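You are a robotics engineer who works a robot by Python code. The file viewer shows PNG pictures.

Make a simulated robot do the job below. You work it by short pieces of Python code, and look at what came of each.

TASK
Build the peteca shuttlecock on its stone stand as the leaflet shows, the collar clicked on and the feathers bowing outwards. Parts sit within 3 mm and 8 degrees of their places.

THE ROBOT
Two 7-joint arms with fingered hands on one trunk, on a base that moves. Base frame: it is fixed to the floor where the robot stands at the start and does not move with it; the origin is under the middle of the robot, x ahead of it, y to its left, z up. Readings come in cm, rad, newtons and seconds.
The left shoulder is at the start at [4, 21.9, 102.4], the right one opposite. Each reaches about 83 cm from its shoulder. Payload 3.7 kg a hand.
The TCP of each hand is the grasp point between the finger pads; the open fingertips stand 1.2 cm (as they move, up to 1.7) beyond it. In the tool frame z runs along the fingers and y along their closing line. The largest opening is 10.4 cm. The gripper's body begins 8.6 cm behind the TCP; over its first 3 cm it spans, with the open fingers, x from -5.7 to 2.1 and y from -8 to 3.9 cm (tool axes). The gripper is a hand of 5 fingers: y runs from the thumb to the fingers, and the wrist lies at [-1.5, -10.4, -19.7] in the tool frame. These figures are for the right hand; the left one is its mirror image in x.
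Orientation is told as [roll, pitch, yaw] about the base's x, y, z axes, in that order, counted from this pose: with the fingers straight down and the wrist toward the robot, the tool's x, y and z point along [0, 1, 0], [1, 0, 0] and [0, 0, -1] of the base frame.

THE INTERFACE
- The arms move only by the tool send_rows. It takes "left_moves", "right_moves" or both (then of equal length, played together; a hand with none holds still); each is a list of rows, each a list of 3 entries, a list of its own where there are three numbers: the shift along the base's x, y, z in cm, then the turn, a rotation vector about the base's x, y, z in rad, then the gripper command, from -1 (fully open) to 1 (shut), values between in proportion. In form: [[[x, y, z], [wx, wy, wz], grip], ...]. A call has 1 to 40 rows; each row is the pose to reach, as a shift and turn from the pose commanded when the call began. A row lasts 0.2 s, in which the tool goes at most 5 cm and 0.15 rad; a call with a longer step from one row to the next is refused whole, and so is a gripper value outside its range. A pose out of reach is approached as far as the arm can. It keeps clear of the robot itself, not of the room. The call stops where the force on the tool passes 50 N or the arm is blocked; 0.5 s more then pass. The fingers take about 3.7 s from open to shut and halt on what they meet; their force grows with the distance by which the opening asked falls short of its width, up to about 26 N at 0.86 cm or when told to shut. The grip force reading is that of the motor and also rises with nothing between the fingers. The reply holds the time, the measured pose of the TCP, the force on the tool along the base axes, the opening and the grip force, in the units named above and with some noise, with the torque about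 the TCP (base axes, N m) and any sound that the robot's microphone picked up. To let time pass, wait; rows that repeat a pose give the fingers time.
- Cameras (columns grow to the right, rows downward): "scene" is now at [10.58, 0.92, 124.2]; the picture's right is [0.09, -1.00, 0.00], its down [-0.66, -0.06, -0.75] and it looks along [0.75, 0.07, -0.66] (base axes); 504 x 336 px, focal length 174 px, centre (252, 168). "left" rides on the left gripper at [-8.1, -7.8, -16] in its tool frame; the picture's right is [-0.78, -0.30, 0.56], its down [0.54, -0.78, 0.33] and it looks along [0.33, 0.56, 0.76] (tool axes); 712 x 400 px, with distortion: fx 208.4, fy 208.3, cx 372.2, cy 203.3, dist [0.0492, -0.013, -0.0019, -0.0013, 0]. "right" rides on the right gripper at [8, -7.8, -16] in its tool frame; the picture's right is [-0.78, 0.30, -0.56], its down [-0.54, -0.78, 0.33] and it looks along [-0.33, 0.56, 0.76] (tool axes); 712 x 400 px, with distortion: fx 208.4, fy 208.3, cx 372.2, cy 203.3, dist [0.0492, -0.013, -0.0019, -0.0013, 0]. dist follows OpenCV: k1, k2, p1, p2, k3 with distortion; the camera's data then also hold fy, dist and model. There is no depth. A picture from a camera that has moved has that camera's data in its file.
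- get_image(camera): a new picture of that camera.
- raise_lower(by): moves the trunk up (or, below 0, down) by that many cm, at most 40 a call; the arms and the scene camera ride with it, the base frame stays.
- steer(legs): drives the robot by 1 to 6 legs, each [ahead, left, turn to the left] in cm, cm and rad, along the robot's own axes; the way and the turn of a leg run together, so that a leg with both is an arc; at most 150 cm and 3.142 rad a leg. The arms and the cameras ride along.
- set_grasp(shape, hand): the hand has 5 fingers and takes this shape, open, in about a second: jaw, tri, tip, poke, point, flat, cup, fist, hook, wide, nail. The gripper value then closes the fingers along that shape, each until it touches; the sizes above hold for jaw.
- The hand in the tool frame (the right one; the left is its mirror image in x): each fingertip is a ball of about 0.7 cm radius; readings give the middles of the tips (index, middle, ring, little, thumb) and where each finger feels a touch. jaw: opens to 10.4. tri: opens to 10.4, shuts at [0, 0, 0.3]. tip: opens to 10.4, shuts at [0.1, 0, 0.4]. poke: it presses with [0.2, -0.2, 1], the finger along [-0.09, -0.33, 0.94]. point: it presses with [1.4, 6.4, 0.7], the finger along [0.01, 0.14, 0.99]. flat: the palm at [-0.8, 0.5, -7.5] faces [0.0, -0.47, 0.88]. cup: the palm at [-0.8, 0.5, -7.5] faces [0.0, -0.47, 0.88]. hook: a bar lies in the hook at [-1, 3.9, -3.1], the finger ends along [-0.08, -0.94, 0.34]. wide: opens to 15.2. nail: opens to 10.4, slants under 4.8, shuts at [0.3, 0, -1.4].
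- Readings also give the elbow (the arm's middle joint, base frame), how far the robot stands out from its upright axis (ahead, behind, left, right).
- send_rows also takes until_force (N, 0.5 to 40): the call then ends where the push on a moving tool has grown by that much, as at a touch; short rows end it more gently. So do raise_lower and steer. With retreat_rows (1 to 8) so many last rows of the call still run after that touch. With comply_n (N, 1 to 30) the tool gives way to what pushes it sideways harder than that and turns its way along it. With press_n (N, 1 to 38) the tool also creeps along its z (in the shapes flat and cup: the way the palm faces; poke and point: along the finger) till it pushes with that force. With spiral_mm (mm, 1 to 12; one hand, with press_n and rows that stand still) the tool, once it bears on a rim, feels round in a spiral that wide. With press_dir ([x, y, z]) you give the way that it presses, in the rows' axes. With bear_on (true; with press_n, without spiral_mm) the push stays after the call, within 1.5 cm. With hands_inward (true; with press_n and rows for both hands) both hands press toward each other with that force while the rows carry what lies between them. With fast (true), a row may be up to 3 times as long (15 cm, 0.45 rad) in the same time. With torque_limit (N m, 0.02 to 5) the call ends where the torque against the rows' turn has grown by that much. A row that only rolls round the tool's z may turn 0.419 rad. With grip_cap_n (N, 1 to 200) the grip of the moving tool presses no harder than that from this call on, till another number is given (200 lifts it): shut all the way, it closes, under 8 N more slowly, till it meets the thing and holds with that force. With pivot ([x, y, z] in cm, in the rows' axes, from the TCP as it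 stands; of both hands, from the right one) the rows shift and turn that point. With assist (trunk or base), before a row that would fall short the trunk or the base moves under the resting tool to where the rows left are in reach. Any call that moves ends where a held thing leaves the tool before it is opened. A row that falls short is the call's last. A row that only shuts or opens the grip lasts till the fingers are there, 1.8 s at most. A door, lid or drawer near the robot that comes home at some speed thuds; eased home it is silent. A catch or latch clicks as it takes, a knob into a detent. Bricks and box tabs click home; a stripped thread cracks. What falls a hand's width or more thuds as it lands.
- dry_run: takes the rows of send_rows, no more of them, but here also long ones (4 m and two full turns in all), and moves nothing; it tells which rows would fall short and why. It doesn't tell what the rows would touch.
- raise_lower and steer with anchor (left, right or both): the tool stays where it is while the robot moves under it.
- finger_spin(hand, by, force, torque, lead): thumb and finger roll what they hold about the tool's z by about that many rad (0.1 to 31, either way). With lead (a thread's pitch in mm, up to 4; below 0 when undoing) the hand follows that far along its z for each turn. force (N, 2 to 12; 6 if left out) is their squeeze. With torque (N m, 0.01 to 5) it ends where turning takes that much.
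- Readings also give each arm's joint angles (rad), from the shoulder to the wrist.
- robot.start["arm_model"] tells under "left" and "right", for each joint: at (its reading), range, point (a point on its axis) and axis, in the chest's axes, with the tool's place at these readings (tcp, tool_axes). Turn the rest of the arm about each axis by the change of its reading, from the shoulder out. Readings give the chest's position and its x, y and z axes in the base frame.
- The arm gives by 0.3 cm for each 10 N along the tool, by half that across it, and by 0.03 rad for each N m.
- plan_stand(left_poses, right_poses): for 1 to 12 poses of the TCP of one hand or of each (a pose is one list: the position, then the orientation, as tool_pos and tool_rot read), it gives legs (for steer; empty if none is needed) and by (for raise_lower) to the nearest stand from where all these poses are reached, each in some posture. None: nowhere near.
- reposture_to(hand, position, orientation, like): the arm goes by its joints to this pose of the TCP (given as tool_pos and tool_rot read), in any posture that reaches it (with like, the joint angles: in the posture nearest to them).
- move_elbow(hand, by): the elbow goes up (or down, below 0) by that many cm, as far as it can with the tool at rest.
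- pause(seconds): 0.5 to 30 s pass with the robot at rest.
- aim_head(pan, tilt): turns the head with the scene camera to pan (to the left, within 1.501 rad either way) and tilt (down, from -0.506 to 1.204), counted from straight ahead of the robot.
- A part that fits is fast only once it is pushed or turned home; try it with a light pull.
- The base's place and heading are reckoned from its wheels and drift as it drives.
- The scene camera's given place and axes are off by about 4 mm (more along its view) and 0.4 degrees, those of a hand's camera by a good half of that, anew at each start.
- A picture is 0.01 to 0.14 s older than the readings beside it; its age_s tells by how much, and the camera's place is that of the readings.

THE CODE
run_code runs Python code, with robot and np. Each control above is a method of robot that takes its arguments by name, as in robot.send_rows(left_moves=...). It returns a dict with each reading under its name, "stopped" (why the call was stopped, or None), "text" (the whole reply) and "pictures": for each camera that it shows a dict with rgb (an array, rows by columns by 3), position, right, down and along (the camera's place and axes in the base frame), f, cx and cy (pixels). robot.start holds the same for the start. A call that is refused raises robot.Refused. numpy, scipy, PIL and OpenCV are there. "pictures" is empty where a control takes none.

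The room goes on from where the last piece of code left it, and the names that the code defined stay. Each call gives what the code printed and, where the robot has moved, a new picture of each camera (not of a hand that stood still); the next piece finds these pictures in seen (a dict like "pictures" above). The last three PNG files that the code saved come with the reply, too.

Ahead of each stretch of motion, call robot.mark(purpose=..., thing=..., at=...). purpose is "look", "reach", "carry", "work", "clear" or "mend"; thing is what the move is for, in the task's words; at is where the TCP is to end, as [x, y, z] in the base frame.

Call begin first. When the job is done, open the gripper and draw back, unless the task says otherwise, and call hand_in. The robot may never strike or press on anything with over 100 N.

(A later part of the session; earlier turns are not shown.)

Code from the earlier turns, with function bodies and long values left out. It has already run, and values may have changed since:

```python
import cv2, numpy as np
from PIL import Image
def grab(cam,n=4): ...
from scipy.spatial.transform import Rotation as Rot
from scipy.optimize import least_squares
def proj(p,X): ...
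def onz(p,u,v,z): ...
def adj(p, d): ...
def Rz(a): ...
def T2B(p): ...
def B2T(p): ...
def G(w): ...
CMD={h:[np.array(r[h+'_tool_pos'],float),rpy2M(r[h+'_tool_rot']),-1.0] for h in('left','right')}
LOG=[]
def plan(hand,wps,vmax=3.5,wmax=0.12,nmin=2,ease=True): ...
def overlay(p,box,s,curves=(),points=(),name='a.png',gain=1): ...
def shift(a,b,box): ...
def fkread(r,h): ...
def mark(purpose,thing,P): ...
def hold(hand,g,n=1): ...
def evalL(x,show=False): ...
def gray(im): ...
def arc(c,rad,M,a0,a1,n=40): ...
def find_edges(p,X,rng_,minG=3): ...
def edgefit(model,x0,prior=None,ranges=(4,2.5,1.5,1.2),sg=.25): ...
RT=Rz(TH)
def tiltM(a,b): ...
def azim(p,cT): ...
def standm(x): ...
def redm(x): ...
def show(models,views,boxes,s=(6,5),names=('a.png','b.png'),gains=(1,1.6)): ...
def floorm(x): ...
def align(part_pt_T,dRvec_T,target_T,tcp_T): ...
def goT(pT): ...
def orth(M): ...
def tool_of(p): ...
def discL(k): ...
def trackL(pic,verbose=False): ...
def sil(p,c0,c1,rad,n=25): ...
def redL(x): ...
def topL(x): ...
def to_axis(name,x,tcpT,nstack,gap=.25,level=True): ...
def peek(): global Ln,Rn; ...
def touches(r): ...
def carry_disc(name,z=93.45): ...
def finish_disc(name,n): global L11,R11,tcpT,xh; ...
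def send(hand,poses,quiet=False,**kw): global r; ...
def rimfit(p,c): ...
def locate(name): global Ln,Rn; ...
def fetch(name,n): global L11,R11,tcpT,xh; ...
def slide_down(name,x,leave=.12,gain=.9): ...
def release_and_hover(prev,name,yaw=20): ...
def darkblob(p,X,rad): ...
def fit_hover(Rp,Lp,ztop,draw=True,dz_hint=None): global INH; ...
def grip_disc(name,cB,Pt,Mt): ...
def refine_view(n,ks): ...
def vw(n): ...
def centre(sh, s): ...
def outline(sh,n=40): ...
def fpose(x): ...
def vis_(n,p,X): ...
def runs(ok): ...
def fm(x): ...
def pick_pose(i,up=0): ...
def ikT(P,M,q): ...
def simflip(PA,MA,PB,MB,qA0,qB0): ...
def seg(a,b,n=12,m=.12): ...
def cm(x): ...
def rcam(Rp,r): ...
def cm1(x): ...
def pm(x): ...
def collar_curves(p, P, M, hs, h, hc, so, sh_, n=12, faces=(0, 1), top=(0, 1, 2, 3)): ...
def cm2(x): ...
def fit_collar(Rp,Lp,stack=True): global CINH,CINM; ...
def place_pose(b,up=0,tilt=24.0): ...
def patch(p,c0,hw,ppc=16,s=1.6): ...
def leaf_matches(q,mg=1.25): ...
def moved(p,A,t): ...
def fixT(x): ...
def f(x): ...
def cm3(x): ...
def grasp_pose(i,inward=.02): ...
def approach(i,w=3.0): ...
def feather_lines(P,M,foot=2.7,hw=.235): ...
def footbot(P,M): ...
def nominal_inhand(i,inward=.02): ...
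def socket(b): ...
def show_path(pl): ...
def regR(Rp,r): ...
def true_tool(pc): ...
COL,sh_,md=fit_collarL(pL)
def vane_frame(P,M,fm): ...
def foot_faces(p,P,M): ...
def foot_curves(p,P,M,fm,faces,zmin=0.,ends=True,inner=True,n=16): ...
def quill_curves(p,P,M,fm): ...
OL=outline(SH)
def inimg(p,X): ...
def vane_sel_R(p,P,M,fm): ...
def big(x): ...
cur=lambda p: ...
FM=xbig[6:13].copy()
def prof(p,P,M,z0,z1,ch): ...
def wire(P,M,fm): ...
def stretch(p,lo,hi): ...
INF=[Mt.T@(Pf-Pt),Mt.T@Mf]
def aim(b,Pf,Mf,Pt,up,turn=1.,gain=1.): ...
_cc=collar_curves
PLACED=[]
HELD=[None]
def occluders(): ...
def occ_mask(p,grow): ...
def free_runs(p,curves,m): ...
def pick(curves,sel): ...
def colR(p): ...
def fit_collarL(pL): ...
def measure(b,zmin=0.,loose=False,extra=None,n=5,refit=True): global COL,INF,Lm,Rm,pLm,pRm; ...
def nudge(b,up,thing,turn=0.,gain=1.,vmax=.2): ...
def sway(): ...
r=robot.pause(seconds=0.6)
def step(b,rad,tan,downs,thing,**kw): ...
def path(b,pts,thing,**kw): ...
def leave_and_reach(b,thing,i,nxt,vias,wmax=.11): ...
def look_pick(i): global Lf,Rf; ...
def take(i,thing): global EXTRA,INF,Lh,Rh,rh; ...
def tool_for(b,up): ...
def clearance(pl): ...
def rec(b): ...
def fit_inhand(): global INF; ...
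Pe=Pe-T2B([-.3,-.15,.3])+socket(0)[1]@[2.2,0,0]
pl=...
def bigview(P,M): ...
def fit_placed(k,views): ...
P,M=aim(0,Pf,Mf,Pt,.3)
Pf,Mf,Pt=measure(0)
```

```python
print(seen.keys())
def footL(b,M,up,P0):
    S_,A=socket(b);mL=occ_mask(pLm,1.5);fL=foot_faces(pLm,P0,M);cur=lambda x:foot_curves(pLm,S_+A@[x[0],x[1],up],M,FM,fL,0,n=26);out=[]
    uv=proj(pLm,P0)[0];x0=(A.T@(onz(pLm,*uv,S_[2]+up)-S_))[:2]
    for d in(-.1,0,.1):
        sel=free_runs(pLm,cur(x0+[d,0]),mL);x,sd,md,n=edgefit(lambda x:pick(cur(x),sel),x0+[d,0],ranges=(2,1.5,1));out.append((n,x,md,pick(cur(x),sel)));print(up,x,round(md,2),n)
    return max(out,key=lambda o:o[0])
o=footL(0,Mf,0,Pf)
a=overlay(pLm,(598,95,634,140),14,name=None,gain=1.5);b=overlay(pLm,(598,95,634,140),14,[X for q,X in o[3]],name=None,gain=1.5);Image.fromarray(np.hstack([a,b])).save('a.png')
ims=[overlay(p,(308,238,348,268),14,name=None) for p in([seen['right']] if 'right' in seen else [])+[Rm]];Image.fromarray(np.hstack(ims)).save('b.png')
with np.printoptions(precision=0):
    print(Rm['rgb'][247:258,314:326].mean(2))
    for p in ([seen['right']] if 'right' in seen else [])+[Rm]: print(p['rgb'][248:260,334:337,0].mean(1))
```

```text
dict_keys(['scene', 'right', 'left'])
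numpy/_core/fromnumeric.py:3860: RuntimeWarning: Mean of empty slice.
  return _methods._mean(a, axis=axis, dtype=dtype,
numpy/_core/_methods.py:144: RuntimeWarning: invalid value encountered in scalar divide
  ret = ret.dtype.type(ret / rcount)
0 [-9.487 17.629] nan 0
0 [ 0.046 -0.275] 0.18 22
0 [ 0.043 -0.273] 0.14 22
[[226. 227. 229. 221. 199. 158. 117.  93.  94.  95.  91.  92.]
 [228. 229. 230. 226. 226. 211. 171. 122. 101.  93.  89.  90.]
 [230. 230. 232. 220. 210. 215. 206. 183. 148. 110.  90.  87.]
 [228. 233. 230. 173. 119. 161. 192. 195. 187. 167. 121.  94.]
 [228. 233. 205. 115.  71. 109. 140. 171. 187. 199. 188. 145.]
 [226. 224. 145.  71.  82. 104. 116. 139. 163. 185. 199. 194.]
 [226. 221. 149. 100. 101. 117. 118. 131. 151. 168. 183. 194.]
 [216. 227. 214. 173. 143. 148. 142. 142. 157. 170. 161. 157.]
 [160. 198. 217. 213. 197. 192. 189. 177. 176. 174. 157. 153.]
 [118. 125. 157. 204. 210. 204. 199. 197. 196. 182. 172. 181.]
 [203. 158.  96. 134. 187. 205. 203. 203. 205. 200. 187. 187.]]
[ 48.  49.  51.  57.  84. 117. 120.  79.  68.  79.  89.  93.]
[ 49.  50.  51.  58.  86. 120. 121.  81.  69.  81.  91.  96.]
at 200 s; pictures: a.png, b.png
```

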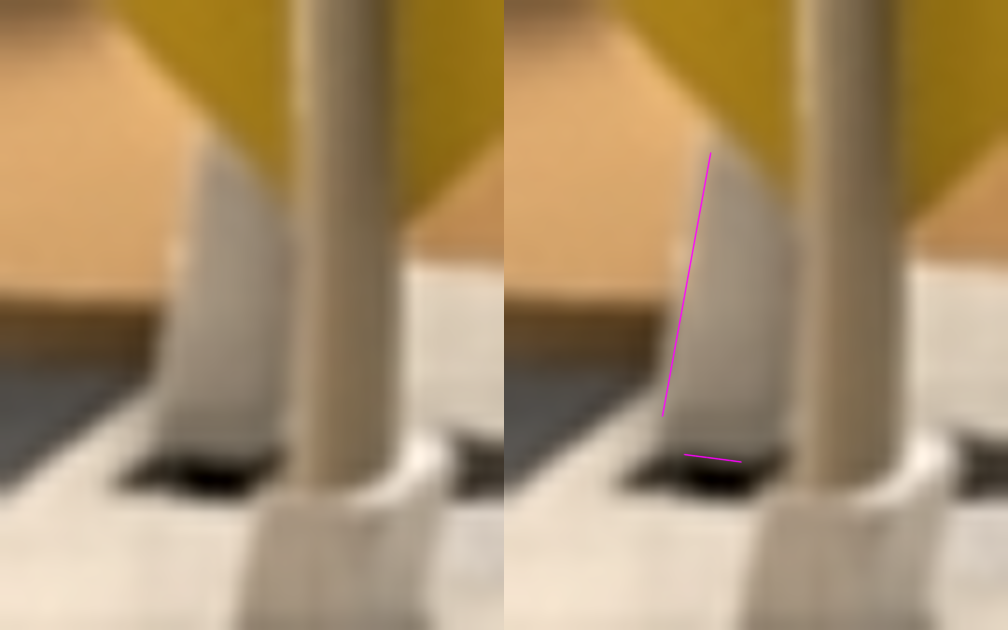

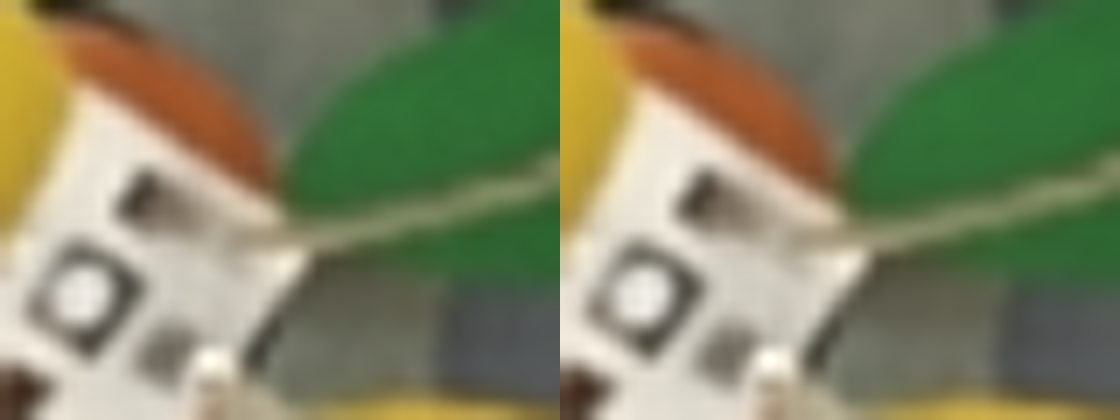

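```python
S_,A=socket(0);Pt,Mt=true_tool(pRm);Pc=S_+A@[.044,-.274,-.015];print('was',INF[0],'now',Mt.T@(Pc-Pt))
INF[0]=Mt.T@(Pc-Pt);ZH=INF[0][2];PICS=[(Rm,Lm)]
def measure2(b,zfix=True,n=5):
    """foot position from the left camera's ray, the right camera's tool pose and the known reach of the foot along the tool"""
    global Rm,Lm,pLm,pRm,INF,COL
    Rm=grab('right',n);Lm=grab('left',n);pLm=trackL(Lm);PICS.append((Rm,Lm));q0,_,_=rcam(Rm,r);m=leaf_matches(q0,.75);S_,A=socket(b)
    Pt,Mt=true_tool(q0);HELD[0]=(Pt+Mt@INF[0],Mt@INF[1]);selC=free_runs(q0,colR(q0),occ_mask(q0,2));c,_,md=fit_collarL(pLm);HELD[0]=None
    if np.linalg.norm(c[:2]-COL[:2])>.03 or abs(c[3]-COL[3])>.01: print('collar moved',c-COL)
    COL=c;S_,A=socket(b);d=np.zeros(6)
    for rg in(2.5,1.6,1):
        E=[find_edges(p,X,rg) for p,X in pick(colR(adj(q0,d)),selC)]
        def f(d):
            o=[(((proj(p,X)-e)*n).sum(1))[ok]/.3 for (p,X),(e,n,ok) in zip(pick(colR(adj(q0,d)),selC),E)]
            if m: o.append(((proj(adj(q0,d),[a for a,b in m])-[b for a,b in m])/.4).ravel())
            o=np.concatenate(o);return np.r_[np.sign(o)*np.sqrt(np.log1p(o*o)),d/np.r_[[.08]*3,[.0015]*3]]
        d=least_squares(f,d,x_scale='jac').x
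    pRm=adj(q0,d);Pt,Mt=true_tool(pRm);P,M=Pt+Mt@INF[0],Mt@INF[1];rel=A.T@(P-S_);print('by the hand',rel,'rot',Rot.from_matrix(A.T@M).as_rotvec())
    o=footL(b,M,round(rel[2],3),P);P2=S_+A@[o[1][0],o[1][1],rel[2]];print('by the left camera',A.T@(P2-S_))
    u,v=proj(pLm,S_)[0].astype(int)
    Image.fromarray(np.hstack([overlay(pLm,(u-18,v-33,u+18,v+12),12,name=None,gain=1.4),overlay(pLm,(u-18,v-33,u+18,v+12),12,[X for q,X in o[3]],name=None,gain=1.4),overlay(pRm,(308,236,344,272),15,name=None)])).save('a.png')
    return P2,M,Pt
P0,M0,g=CMD['right'];pl=[(P0+A@np.array(p),M0,g) for p in[(0,0,.12),(-.04,.06,.2),(-.06,.14,.2)]]
mark("mend","green feather",pl[-1][0]);send('right',pl)
Pf,Mf,Pt=measure2(0)
```

```text
was [ 0.251  0.883 12.968] now [ 0.085  0.997 13.092]
stopped None | T [ 54.14   9.22 105.65] err [-0.22 -0.1   0.  ] [ 0.004  0.009 -0.004] F [-0.1  0.4  0. ] w 0.14 gf 10.0 q [2.145, 0.627, -1.88, 1.955, -1.452, 1.531, -1.363]
    right_fingertips: [[0.91, 0.56, 0.31], [-0.86, 0.46, 0.27], [-2.48, -0.39, -6.56], [-3.63, -0.6, -7.08], [-0.07, -0.72, 0.2]]
    right_touch: [[0.91, 0.13, 0.31], [-0.66, -0.16, 0.28], -, -, [-0.02, -0.23, 0.19]]
    right joints allow a turn about the tool's z of: [2.094, -1.396]
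    chest position: [11.83, -0.02, 116.39]
by the hand [ 0.09  -0.087  0.17 ] rot [-0.014  0.008  0.005]
0.17 [ 0.036 -0.12 ] 0.31 8
0.17 [ 0.052 -0.135] 0.25 10
0.17 [ 0.172 -0.065] 0.39 15
by the left camera [ 0.172 -0.065  0.17 ]
at 201 s; pictures: scene, a.png
```

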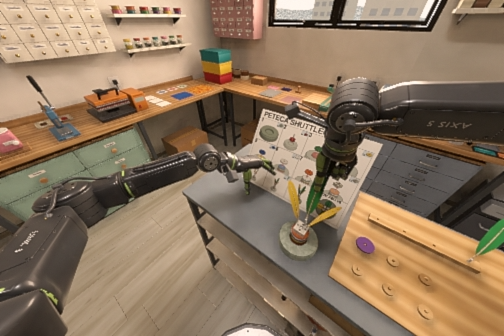

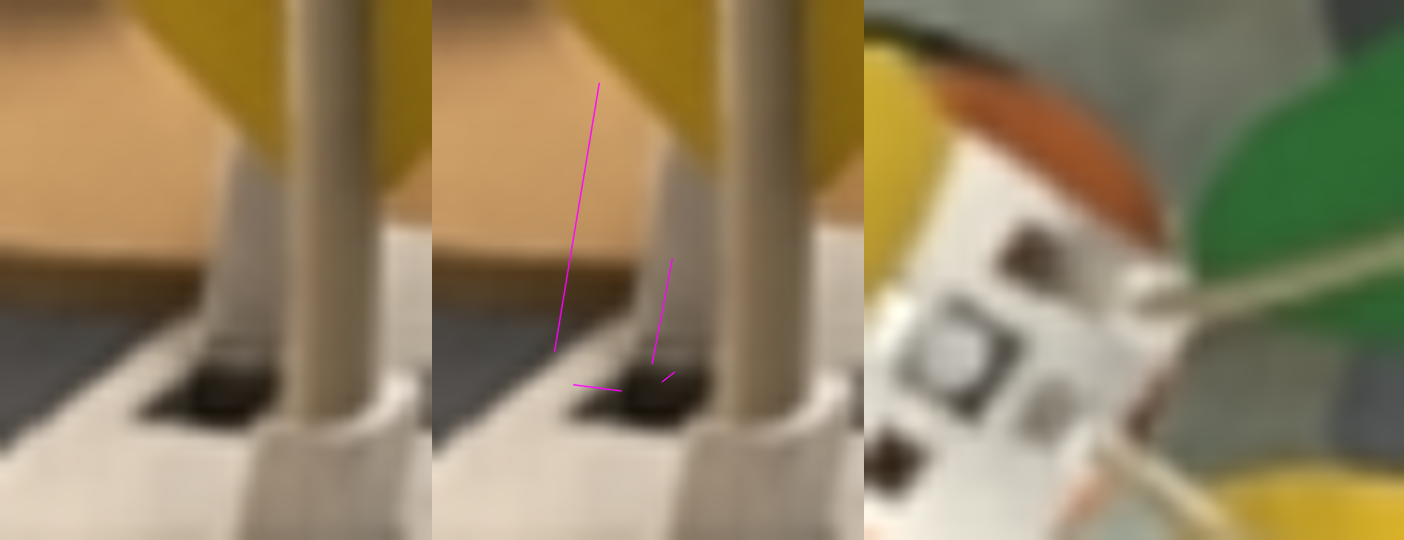

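```python
(Ra,La),(Rb_,Lb)=PICS
Image.fromarray(np.vstack([overlay(p,(265,195,425,285),8,name=None,gain=1.3) for p in(Ra,Rb_)])).save('a.png')
df=lambda a,b:{'rgb':128+2*(b['rgb']/b['rgb'].mean()-a['rgb']/a['rgb'].mean())*a['rgb'].mean()}
Image.fromarray(np.hstack([overlay(df(La,Lb),(540,0,712,220),4,name=None),overlay(df(Ra,Rb_),(255,130,475,350),4,name=None)])).save('b.png')
for rr in LOG[-6:]: print(rr['clock'],rr['right_ft_force'],rr['right_torque'],rr['right_width'],rr['right_grasp_force'],rr['right_fingertips'])
```

```text
190.2 [0.6, -0.1, -0.8] [0.03, -0.02, 0.0] 0.07 10.1 [[0.78, 0.6, 0.38], [-0.91, 0.52, 0.42], [-2.5, -0.66, -5.86], [-3.59, -0.8, -6.44], [0.05, -0.7, 0.19]]
192.4 [-0.6, 0.4, 0.0] [-0.02, -0.01, 0.0] 0.0 9.6 [[0.86, 0.55, 0.42], [-0.8, 0.43, 0.36], [-2.4, -0.52, -6.58], [-3.64, -0.58, -7.01], [-0.02, -0.73, 0.28]]
197.0 [0.2, 0.1, -0.6] [0.02, -0.01, 0.0] 0.0 9.8 [[0.86, 0.55, 0.42], [-0.8, 0.43, 0.36], [-2.4, -0.52, -6.58], [-3.64, -0.58, -7.01], [-0.02, -0.73, 0.28]]
198.9 [-0.2, 0.3, 0.3] [0.01, 0.01, 0.02] 0.0 9.9 [[0.86, 0.55, 0.42], [-0.8, 0.43, 0.36], [-2.4, -0.52, -6.58], [-3.64, -0.58, -7.01], [-0.02, -0.73, 0.28]]
199.6 [0.1, 0.1, 2.5] [-0.01, -0.01, 0.01] 0.0 10.0 [[0.86, 0.55, 0.42], [-0.8, 0.43, 0.36], [-2.4, -0.52, -6.58], [-3.64, -0.58, -7.01], [-0.02, -0.73, 0.28]]
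200.5 [-0.2, 0.4, 0.0] [0.0, -0.01, 0.03] 0.14 10.0 [[0.91, 0.56, 0.31], [-0.86, 0.46, 0.27], [-2.48, -0.39, -6.56], [-3.63, -0.6, -7.08], [-0.07, -0.72, 0.2]]
at 201 s; pictures: a.png, b.png
```

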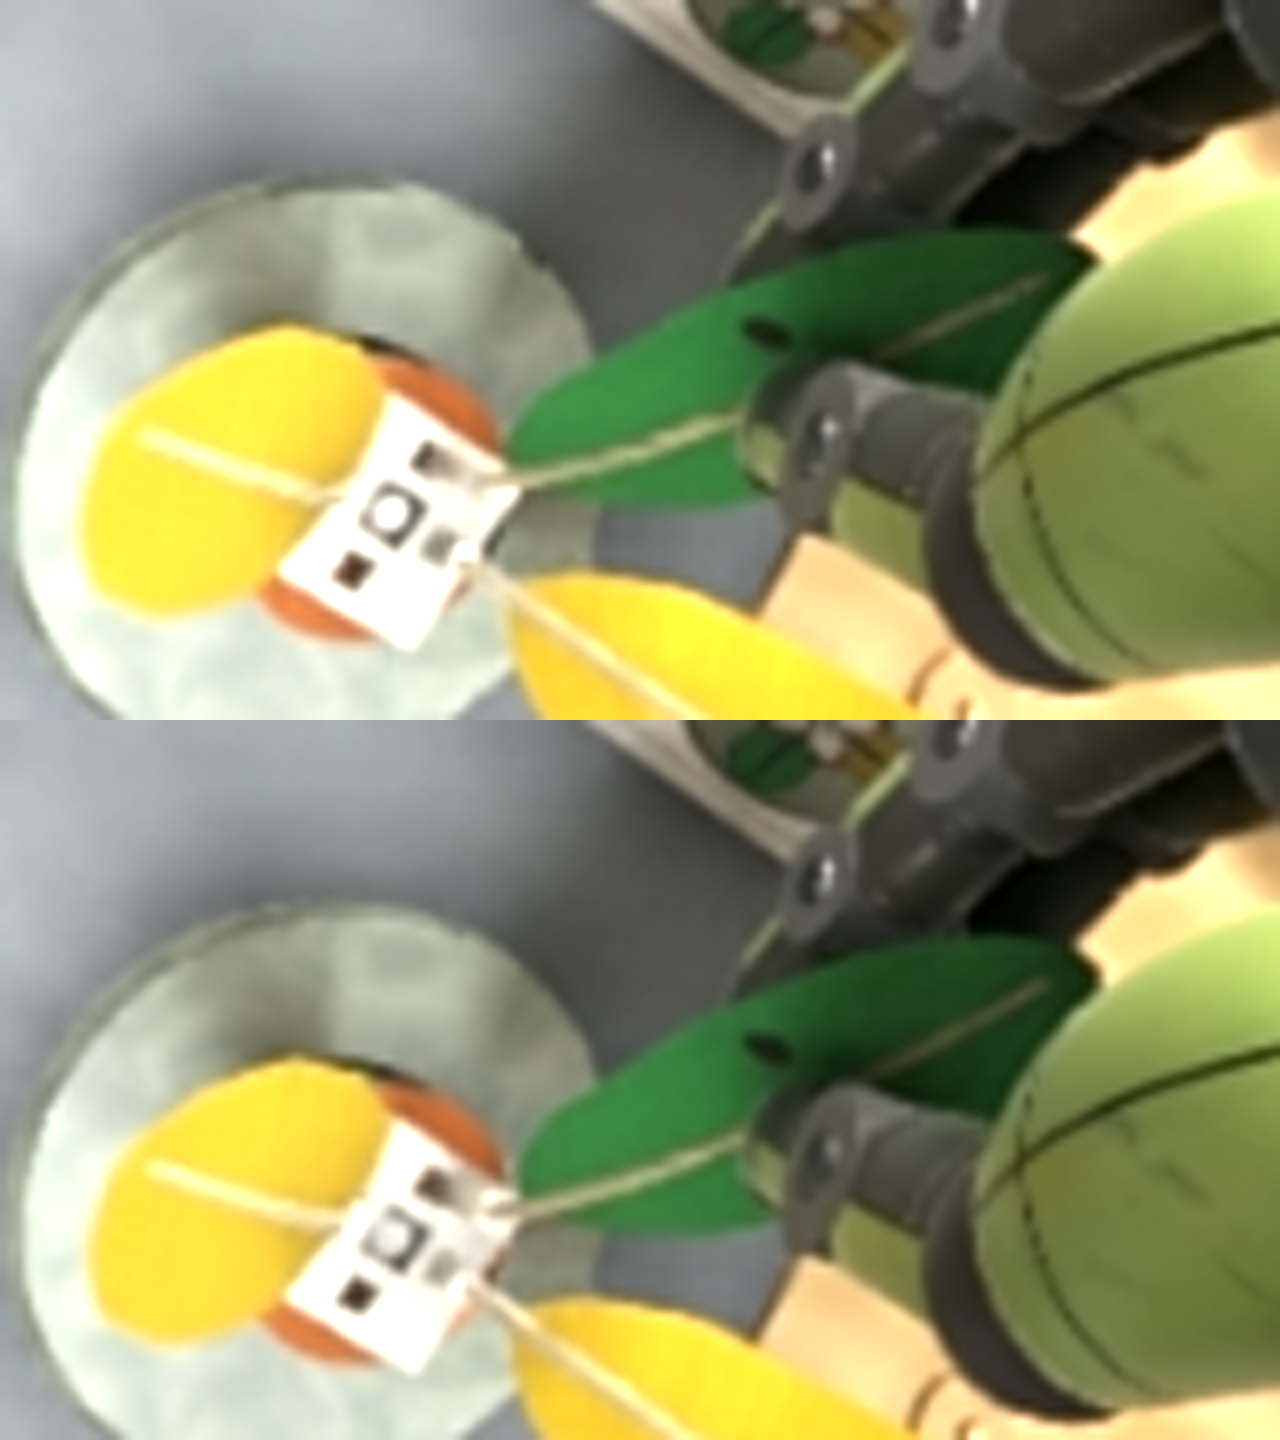

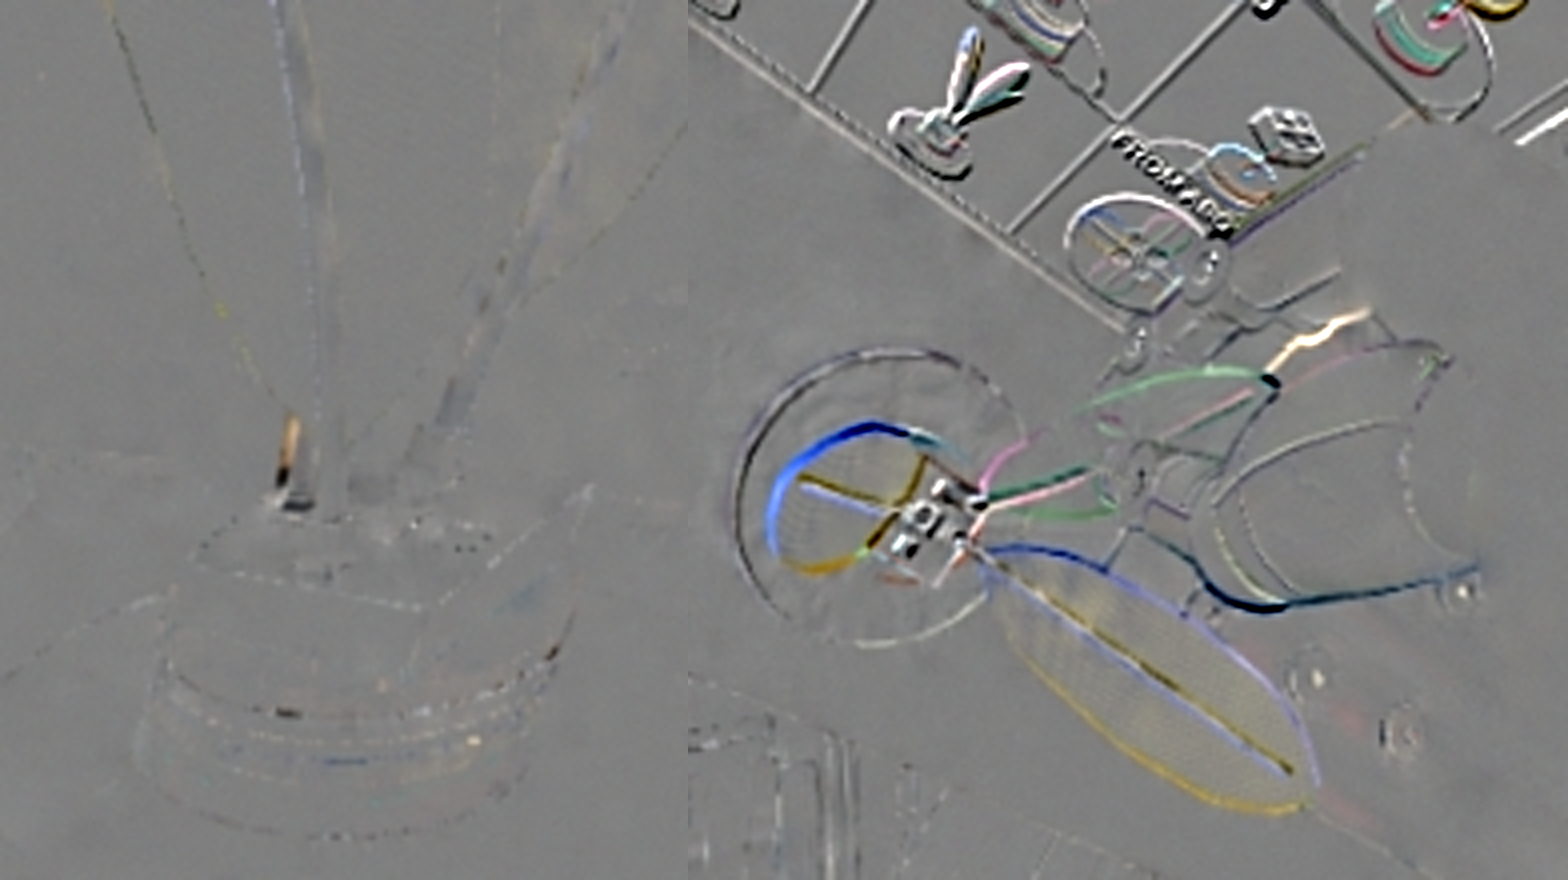

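```python
import inspect
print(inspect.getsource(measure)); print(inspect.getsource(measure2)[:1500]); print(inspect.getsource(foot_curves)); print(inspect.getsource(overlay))
print(INF)
Rm=grab('right',6);Lm=grab('left',6);pLm=trackL(Lm)
S_,A=socket(0);u,v=proj(pLm,S_)[0].astype(int);print(u,v)
Image.fromarray(np.hstack([overlay(pLm,(u-18,v-33,u+18,v+12),16,name=None,gain=1.4),overlay(Rm,(306,232,346,272),18,name=None)])).save('a.png')
Image.fromarray(np.vstack([Lm['rgb'],Rm['rgb']]).astype('uint8')).resize((1424,1600)).save('b.png')
```

```text
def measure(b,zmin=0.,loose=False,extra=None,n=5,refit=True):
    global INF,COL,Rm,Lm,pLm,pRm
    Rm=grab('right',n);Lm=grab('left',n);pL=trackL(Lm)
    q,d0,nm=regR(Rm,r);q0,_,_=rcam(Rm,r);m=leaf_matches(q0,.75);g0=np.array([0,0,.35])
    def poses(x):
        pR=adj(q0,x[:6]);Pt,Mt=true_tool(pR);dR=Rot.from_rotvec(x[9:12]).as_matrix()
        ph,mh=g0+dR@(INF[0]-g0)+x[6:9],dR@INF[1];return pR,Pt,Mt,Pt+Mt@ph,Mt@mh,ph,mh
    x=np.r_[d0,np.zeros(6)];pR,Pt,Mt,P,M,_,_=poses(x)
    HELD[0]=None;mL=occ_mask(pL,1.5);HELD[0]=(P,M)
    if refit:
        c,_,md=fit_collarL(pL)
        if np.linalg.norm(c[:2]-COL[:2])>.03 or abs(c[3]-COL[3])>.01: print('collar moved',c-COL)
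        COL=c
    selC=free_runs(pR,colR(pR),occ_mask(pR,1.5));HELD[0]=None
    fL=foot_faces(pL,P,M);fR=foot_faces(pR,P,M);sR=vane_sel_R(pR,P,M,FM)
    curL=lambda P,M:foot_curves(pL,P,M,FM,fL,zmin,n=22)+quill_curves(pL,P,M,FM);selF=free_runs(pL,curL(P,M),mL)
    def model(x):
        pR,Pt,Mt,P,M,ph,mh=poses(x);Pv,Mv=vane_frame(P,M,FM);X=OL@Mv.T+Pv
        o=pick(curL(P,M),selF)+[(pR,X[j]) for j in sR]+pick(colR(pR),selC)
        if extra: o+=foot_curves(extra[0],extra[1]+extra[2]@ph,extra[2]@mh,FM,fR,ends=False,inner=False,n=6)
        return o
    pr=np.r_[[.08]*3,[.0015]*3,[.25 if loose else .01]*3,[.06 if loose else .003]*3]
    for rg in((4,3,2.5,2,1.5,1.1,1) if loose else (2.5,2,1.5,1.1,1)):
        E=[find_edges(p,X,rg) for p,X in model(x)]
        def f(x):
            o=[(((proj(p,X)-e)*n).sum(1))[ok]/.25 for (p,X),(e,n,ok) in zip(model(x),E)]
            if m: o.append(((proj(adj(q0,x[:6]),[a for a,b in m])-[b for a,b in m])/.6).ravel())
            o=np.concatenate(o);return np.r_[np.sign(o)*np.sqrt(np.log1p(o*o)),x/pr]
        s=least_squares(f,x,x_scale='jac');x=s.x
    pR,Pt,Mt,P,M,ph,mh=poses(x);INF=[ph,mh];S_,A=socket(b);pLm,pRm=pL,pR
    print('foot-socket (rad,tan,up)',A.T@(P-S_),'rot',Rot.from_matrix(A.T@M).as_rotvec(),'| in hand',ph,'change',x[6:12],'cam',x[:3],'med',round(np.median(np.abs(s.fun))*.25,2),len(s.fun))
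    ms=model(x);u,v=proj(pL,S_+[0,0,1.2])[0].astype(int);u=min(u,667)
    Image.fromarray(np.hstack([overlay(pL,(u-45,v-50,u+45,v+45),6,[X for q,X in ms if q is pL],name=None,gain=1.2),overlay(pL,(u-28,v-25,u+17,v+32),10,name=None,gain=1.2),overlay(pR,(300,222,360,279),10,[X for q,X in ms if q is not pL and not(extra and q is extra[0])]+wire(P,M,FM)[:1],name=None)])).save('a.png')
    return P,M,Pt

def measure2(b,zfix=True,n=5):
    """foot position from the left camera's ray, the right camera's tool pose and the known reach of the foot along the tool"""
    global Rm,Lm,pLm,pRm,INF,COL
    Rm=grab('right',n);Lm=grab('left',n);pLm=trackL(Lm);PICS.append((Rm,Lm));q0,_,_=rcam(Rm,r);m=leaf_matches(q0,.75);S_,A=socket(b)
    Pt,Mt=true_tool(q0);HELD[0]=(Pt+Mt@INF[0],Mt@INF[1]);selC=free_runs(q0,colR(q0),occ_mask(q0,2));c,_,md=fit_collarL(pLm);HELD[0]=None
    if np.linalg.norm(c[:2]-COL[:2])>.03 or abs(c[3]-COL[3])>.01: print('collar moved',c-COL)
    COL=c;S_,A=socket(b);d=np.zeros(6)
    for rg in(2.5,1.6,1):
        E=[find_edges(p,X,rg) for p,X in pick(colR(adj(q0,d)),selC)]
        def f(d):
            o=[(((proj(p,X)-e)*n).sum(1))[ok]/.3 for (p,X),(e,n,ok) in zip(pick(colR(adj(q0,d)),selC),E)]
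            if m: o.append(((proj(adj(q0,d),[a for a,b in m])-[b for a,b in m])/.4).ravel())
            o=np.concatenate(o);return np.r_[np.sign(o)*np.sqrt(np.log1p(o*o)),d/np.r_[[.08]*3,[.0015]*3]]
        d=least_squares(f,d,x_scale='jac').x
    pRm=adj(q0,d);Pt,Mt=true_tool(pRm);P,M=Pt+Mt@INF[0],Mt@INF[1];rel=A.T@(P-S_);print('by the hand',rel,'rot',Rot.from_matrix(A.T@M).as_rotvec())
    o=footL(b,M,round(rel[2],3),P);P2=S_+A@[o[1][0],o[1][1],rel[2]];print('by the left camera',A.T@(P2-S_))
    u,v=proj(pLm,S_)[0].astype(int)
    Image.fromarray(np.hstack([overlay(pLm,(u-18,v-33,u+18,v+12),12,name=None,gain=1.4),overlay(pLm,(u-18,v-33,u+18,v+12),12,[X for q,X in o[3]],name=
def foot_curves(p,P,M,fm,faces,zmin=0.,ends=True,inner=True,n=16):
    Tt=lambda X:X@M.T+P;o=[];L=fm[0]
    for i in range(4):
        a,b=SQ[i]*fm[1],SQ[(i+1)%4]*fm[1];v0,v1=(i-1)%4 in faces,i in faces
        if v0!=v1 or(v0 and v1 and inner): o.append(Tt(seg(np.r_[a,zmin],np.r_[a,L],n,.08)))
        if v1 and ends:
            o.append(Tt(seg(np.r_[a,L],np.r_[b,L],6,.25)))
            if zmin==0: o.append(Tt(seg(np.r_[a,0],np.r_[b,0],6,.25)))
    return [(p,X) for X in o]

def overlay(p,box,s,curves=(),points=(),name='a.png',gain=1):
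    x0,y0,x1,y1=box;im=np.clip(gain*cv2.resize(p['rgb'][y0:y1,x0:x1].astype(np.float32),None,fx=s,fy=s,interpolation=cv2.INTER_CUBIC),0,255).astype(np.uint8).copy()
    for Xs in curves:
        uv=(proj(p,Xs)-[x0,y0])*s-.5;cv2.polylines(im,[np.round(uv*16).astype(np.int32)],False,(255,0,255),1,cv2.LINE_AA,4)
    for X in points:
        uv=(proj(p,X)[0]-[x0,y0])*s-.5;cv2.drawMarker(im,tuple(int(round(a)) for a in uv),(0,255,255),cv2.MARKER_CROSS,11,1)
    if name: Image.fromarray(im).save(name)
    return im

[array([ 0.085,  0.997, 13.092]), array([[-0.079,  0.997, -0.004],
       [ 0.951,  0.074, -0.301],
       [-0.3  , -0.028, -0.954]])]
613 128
at 201 s; pictures: a.png, b.png
```

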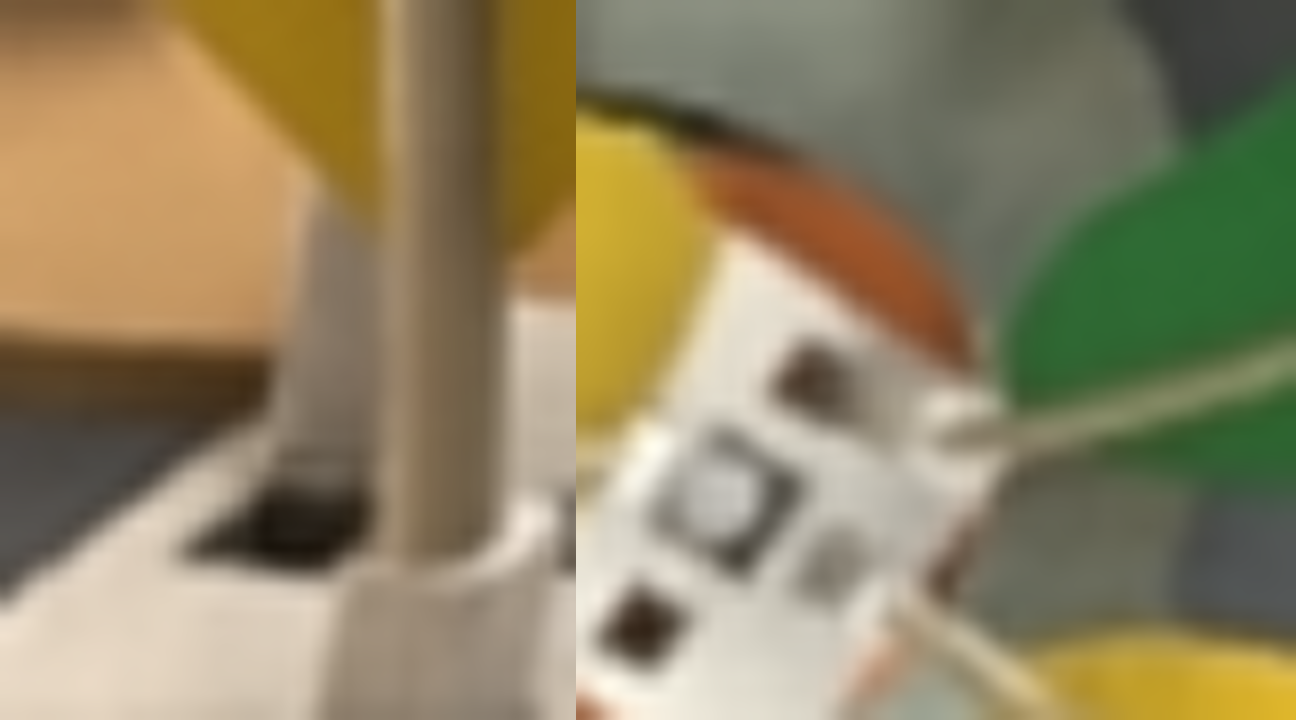

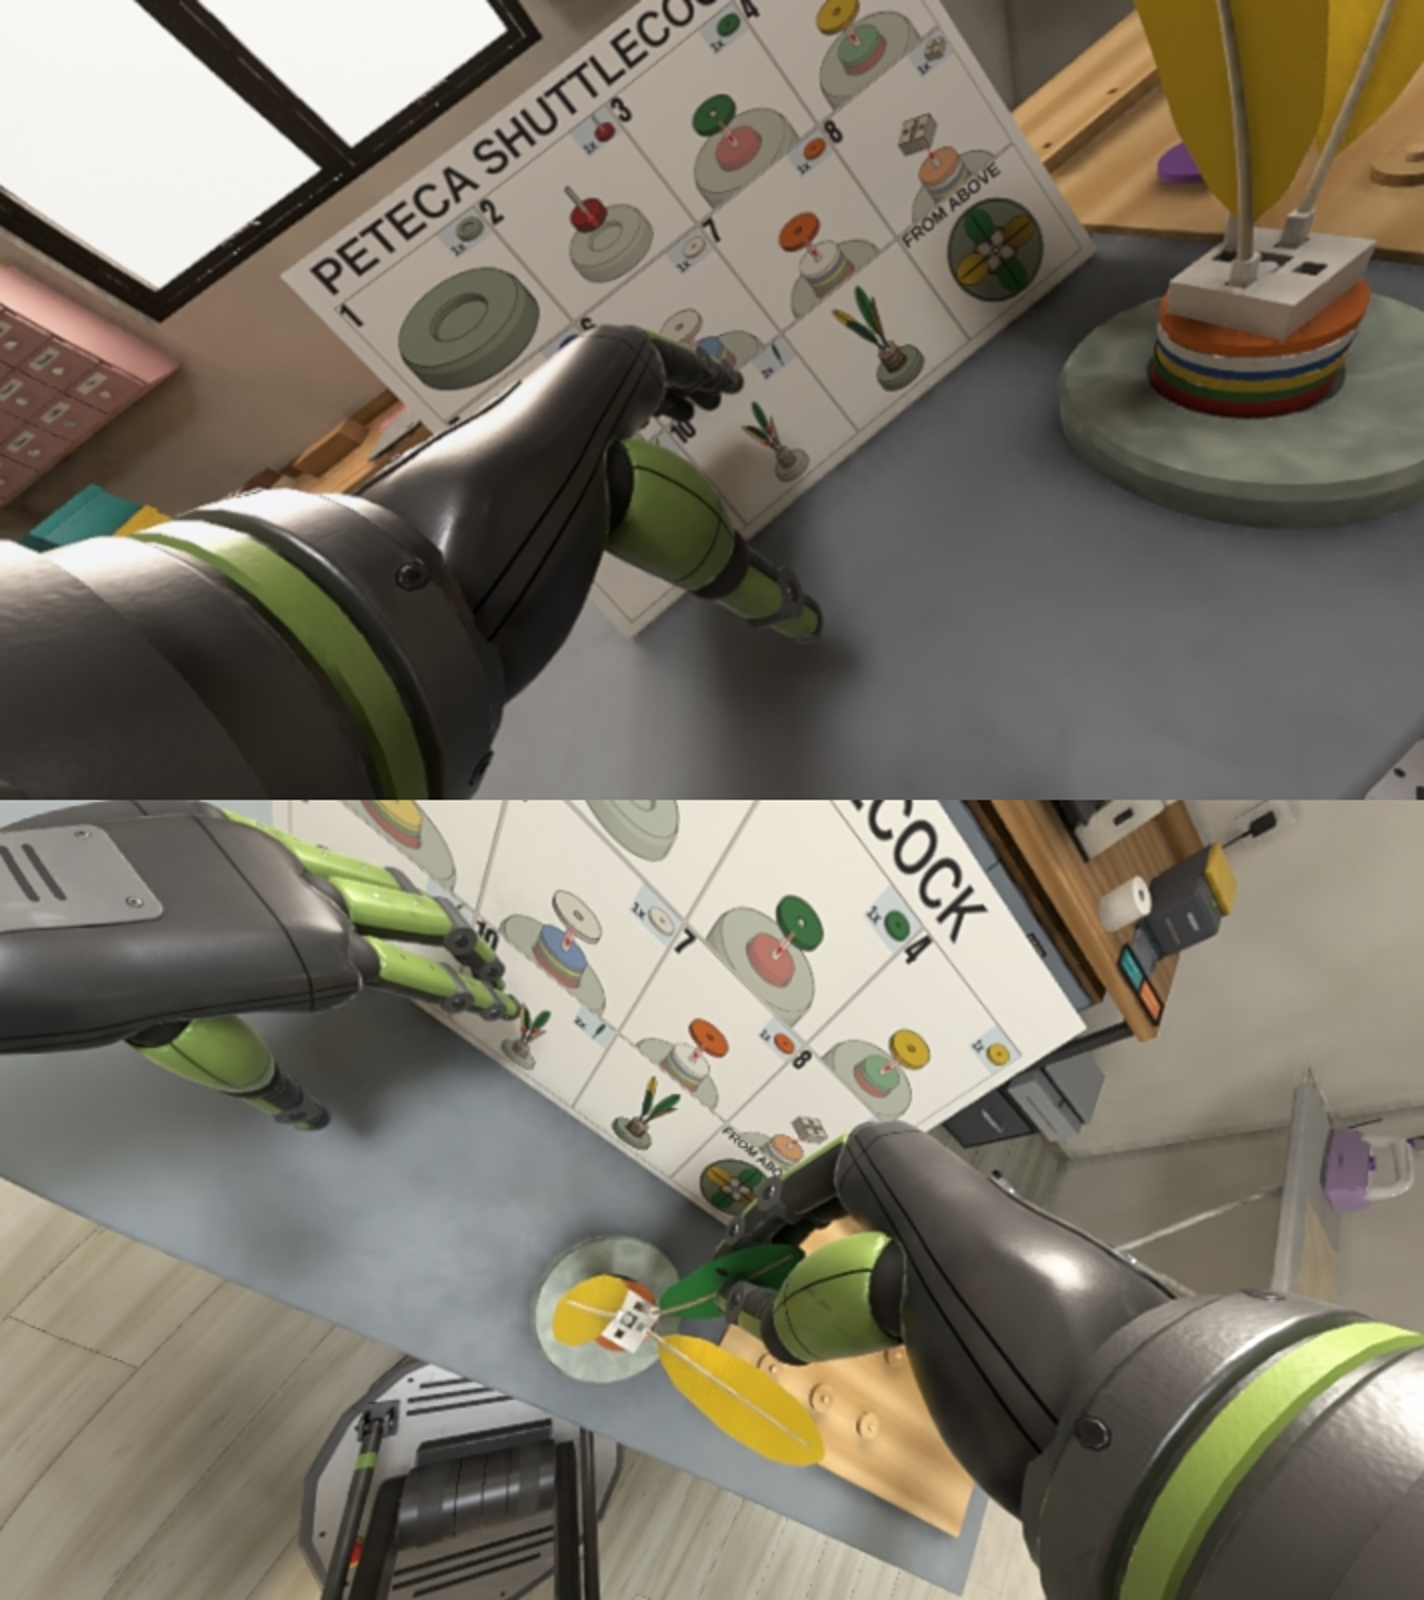

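```python
INF_old=[INF[0].copy(),INF[1].copy()]
g0=np.array([0,0,.35]);dR=Rot.from_rotvec([.009,-.018,0]).as_matrix();INF=[g0+dR@(INF[0]-g0),dR@INF[1]];print(INF[0])
Pf,Mf,Pt=measure(0,loose=True)
S_,A=socket(0);u,v=proj(pLm,S_)[0].astype(int)
sq=lambda c,h:np.array([c+A@[a*h,b*h,0] for a,b in[(1,1),(1,-1),(-1,-1),(-1,1),(1,1)]])
cs=[sq(S_,.283)]
Image.fromarray(np.hstack([overlay(pLm,(u-18,v-33,u+18,v+12),16,cs+[X for q,X in foot_curves(pLm,Pf,Mf,FM,foot_faces(pLm,Pf,Mf))],name=None,gain=1.4),overlay(pRm,(306,232,346,272),18,cs+[X for q,X in foot_curves(pRm,Pf,Mf,FM,foot_faces(pRm,Pf,Mf))],name=None)])).save('b.png')
print(A.T@(pLm['position']-S_),A.T@(pRm['position']-S_))
```

```text
[-0.144  0.882 13.1  ]
foot-socket (rad,tan,up) [ 0.009 -0.508  0.009] rot [-0.06   0.01  -0.013] | in hand [-0.327  0.936 13.28 ] change [ 0.111  0.024  0.189 -0.003 -0.021  0.031] cam [ 0.067  0.086 -0.007] med 0.11 125
[-9.116 17.593 14.972] [-0.155  8.469 30.218]
at 201 s; pictures: a.png, b.png
```

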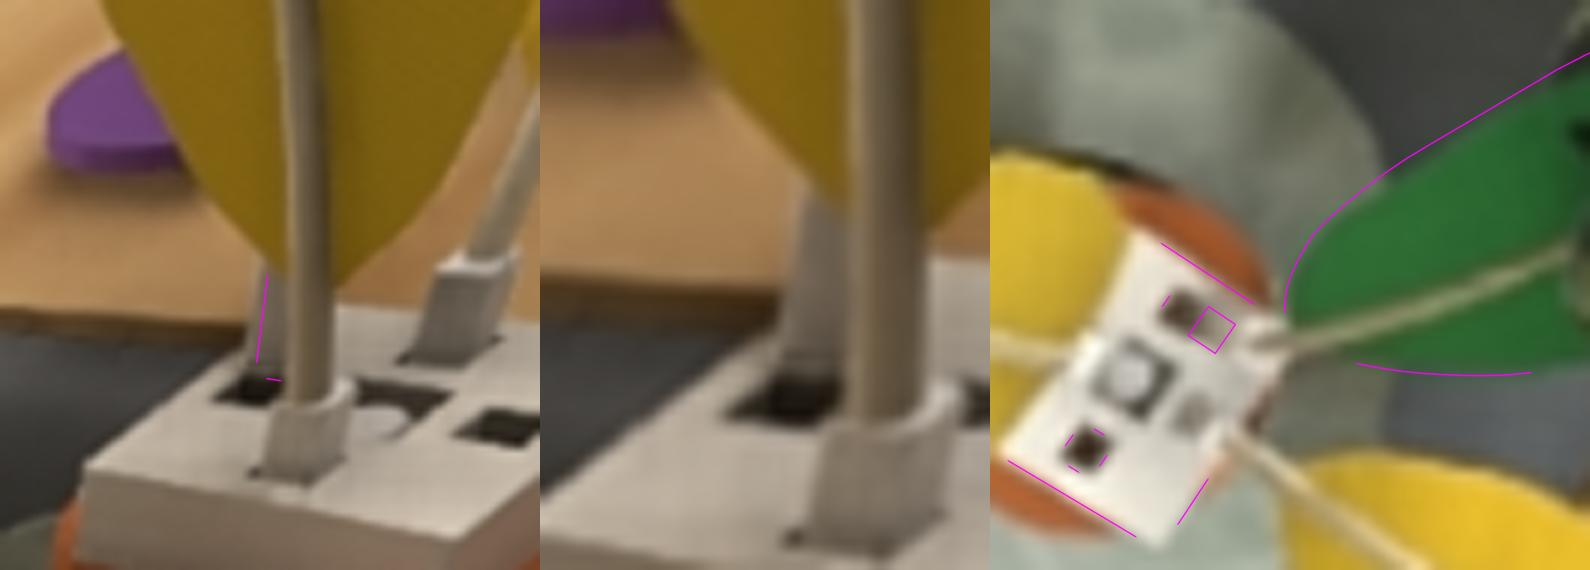

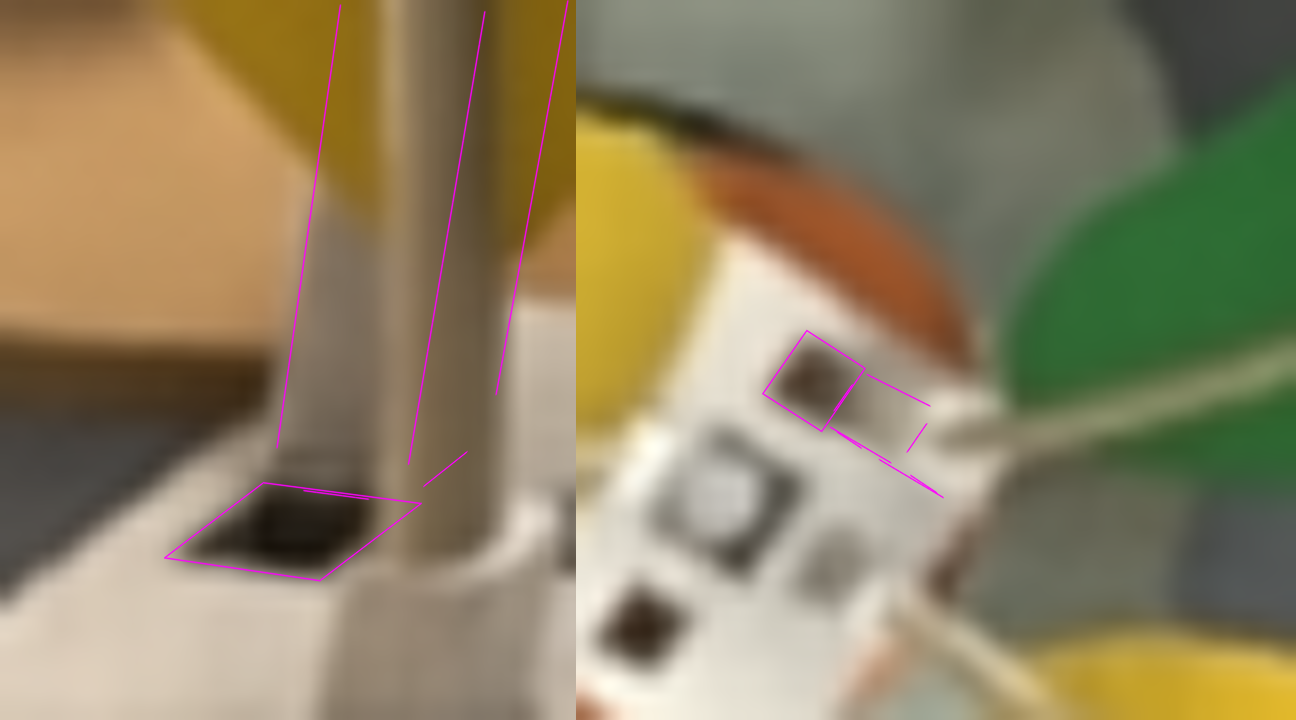

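```python
np.set_printoptions(linewidth=200)
g=Lm['rgb'].astype(float).mean(2);print(np.round(g[v-10:v+5,u-6:u+8]).astype(int))
def ray_plane(p,uv,X0,n):
    a=onz(p,*uv,90.);c=p['position'];d=a-c;return c+d*((X0-c)@n)/(d@n)
for tan in(-.35,-.45,-.55):
    X=ray_plane(pLm,(u-18+320/16,v-33+458/16),S_+A@[0,tan+.235,0],A[:,1]);print(tan,A.T@(X-S_))
# foot top in right cam
for h in (0,.25):
    print(A.T@(onz(pRm,306+(950-576)/18,232+435/18,S_[2]+h+2.75)-S_))
Pt,Mt=true_tool(pRm);print('tcp',A.T@(Pt-S_));print(FM)
```

```text
[[ 35  34  33  32  40  73  81  79  77  75  75  77  86  85]
 [ 35  34  32  31  44  79  81  77  75  74  73  77  87  85]
 [ 34  33  33  38  55  85  82  75  72  71  70  77  89  85]
 [ 35  39  50  62  77  87  80  72  70  68  68  77  90  85]
 [ 46  62  80  90  97  85  76  71  69  67  67  76  89  85]
 [ 81  96 100  99  97  70  61  61  62  61  60  74  92  85]
 [117 117 108  96  83  66  64  65  67  62  59  77  96  85]
 [129 125 112  90  58  44  46  51  54  49  48  73  94  84]
 [131 118  96  64  31  25  27  30  32  29  33  63  91  84]
 [118  87  59  38  18  19  22  22  22  22  30  64  92  83]
 [ 79  47  33  28  16  20  21  20  19  23  41  75  93  82]
 [ 57  46  43  34  21  17  17  16  24  48  70  87  94  82]
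 [106 103  97  80  68  55  48  48  60  92 105 107 105  92]
 [140 139 136 131 129 124 118 115 111 112 102  98  99  99]
 [143 143 141 141 141 142 142 141 132 111  97  94  97  95]]
-0.35 [ 0.015 -0.115  0.31 ]
-0.45 [ 0.066 -0.215  0.227]
-0.55 [ 0.118 -0.315  0.144]
[ 0.179 -0.299  2.75 ]
[ 0.176 -0.219  3.   ]
tcp [ 3.171  0.312 12.919]
[ 2.747  0.236  0.066 -0.065 -0.262  0.17   0.26 ]
at 201 s; pictures: none, as the robot has not moved
```

```python
for q in LOG[-12:]:
    q=q if isinstance(q,dict) else q[-1]
    print(q['clock'],q['right_width'],np.array(q['right_fingertips'])[[0,1,4]].tolist(),B2T(q['right_tool_pos']),q['right_tool_rot'],q['right_ft_force'])
```

```text
173.5 0.0 [[0.97, 0.46, 0.41], [-0.91, 0.42, 0.39], [0.01, -0.73, 0.31]] [ 50.108  13.207 106.71 ] [0.01, 0.396, 1.757] [0.4, 0.3, -0.1]
174.5 0.0 [[0.97, 0.46, 0.41], [-0.91, 0.42, 0.39], [0.01, -0.73, 0.31]] [ 49.841  13.482 105.66 ] [0.003, 0.39, 1.797] [-0.5, -0.1, -0.7]
175.5 0.0 [[0.97, 0.46, 0.41], [-0.91, 0.42, 0.39], [0.01, -0.73, 0.31]] [ 49.84   13.523 105.54 ] [0.003, 0.39, 1.797] [0.7, 0.7, -0.7]
178.8 0.0 [[0.97, 0.46, 0.41], [-0.91, 0.42, 0.39], [0.01, -0.73, 0.31]] [ 49.881  13.566 103.92 ] [0.003, 0.39, 1.797] [0.9, 0.6, 0.1]
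180.7 3.24 [[0.81, 2.28, 0.35], [-0.83, 2.36, 0.48], [-0.06, -2.4, 0.27]] [ 49.888  13.554 103.9  ] [0.003, 0.39, 1.797] [0.2, -0.3, 0.3]
188.7 1.82 [[0.79, 1.64, 0.28], [-0.89, 1.57, 0.4], [0.03, -1.61, 0.28]] [ 76.775 -24.406  97.75 ] [0.018, 0.453, 0.246] [-1.2, 0.6, -1.1]
190.2 0.07 [[0.78, 0.6, 0.38], [-0.91, 0.52, 0.42], [0.05, -0.7, 0.19]] [ 76.785 -24.408  97.74 ] [0.018, 0.453, 0.246] [0.6, -0.1, -0.8]
192.4 0.0 [[0.86, 0.55, 0.42], [-0.8, 0.43, 0.36], [-0.02, -0.73, 0.28]] [ 76.591 -24.405 100.78 ] [0.018, 0.455, 0.246] [-0.6, 0.4, 0.0]
197.0 0.0 [[0.86, 0.55, 0.42], [-0.8, 0.43, 0.36], [-0.02, -0.73, 0.28]] [ 56.155   8.997 106.14 ] [0.013, 0.342, 0.272] [0.2, 0.1, -0.6]
198.9 0.0 [[0.86, 0.55, 0.42], [-0.8, 0.43, 0.36], [-0.02, -0.73, 0.28]] [ 53.916   8.79  105.58 ] [-0.017, 0.314, 0.261] [-0.2, 0.3, 0.3]
199.6 0.0 [[0.86, 0.55, 0.42], [-0.8, 0.43, 0.36], [-0.02, -0.73, 0.28]] [ 54.063   9.034 105.45 ] [-0.017, 0.311, 0.261] [0.1, 0.1, 2.5]
200.5 0.14 [[0.91, 0.56, 0.31], [-0.86, 0.46, 0.27], [-0.07, -0.72, 0.2]] [ 54.136   9.223 105.65 ] [-0.016, 0.314, 0.26] [-0.2, 0.4, 0.0]
at 201 s; pictures: none, as the robot has not moved
```

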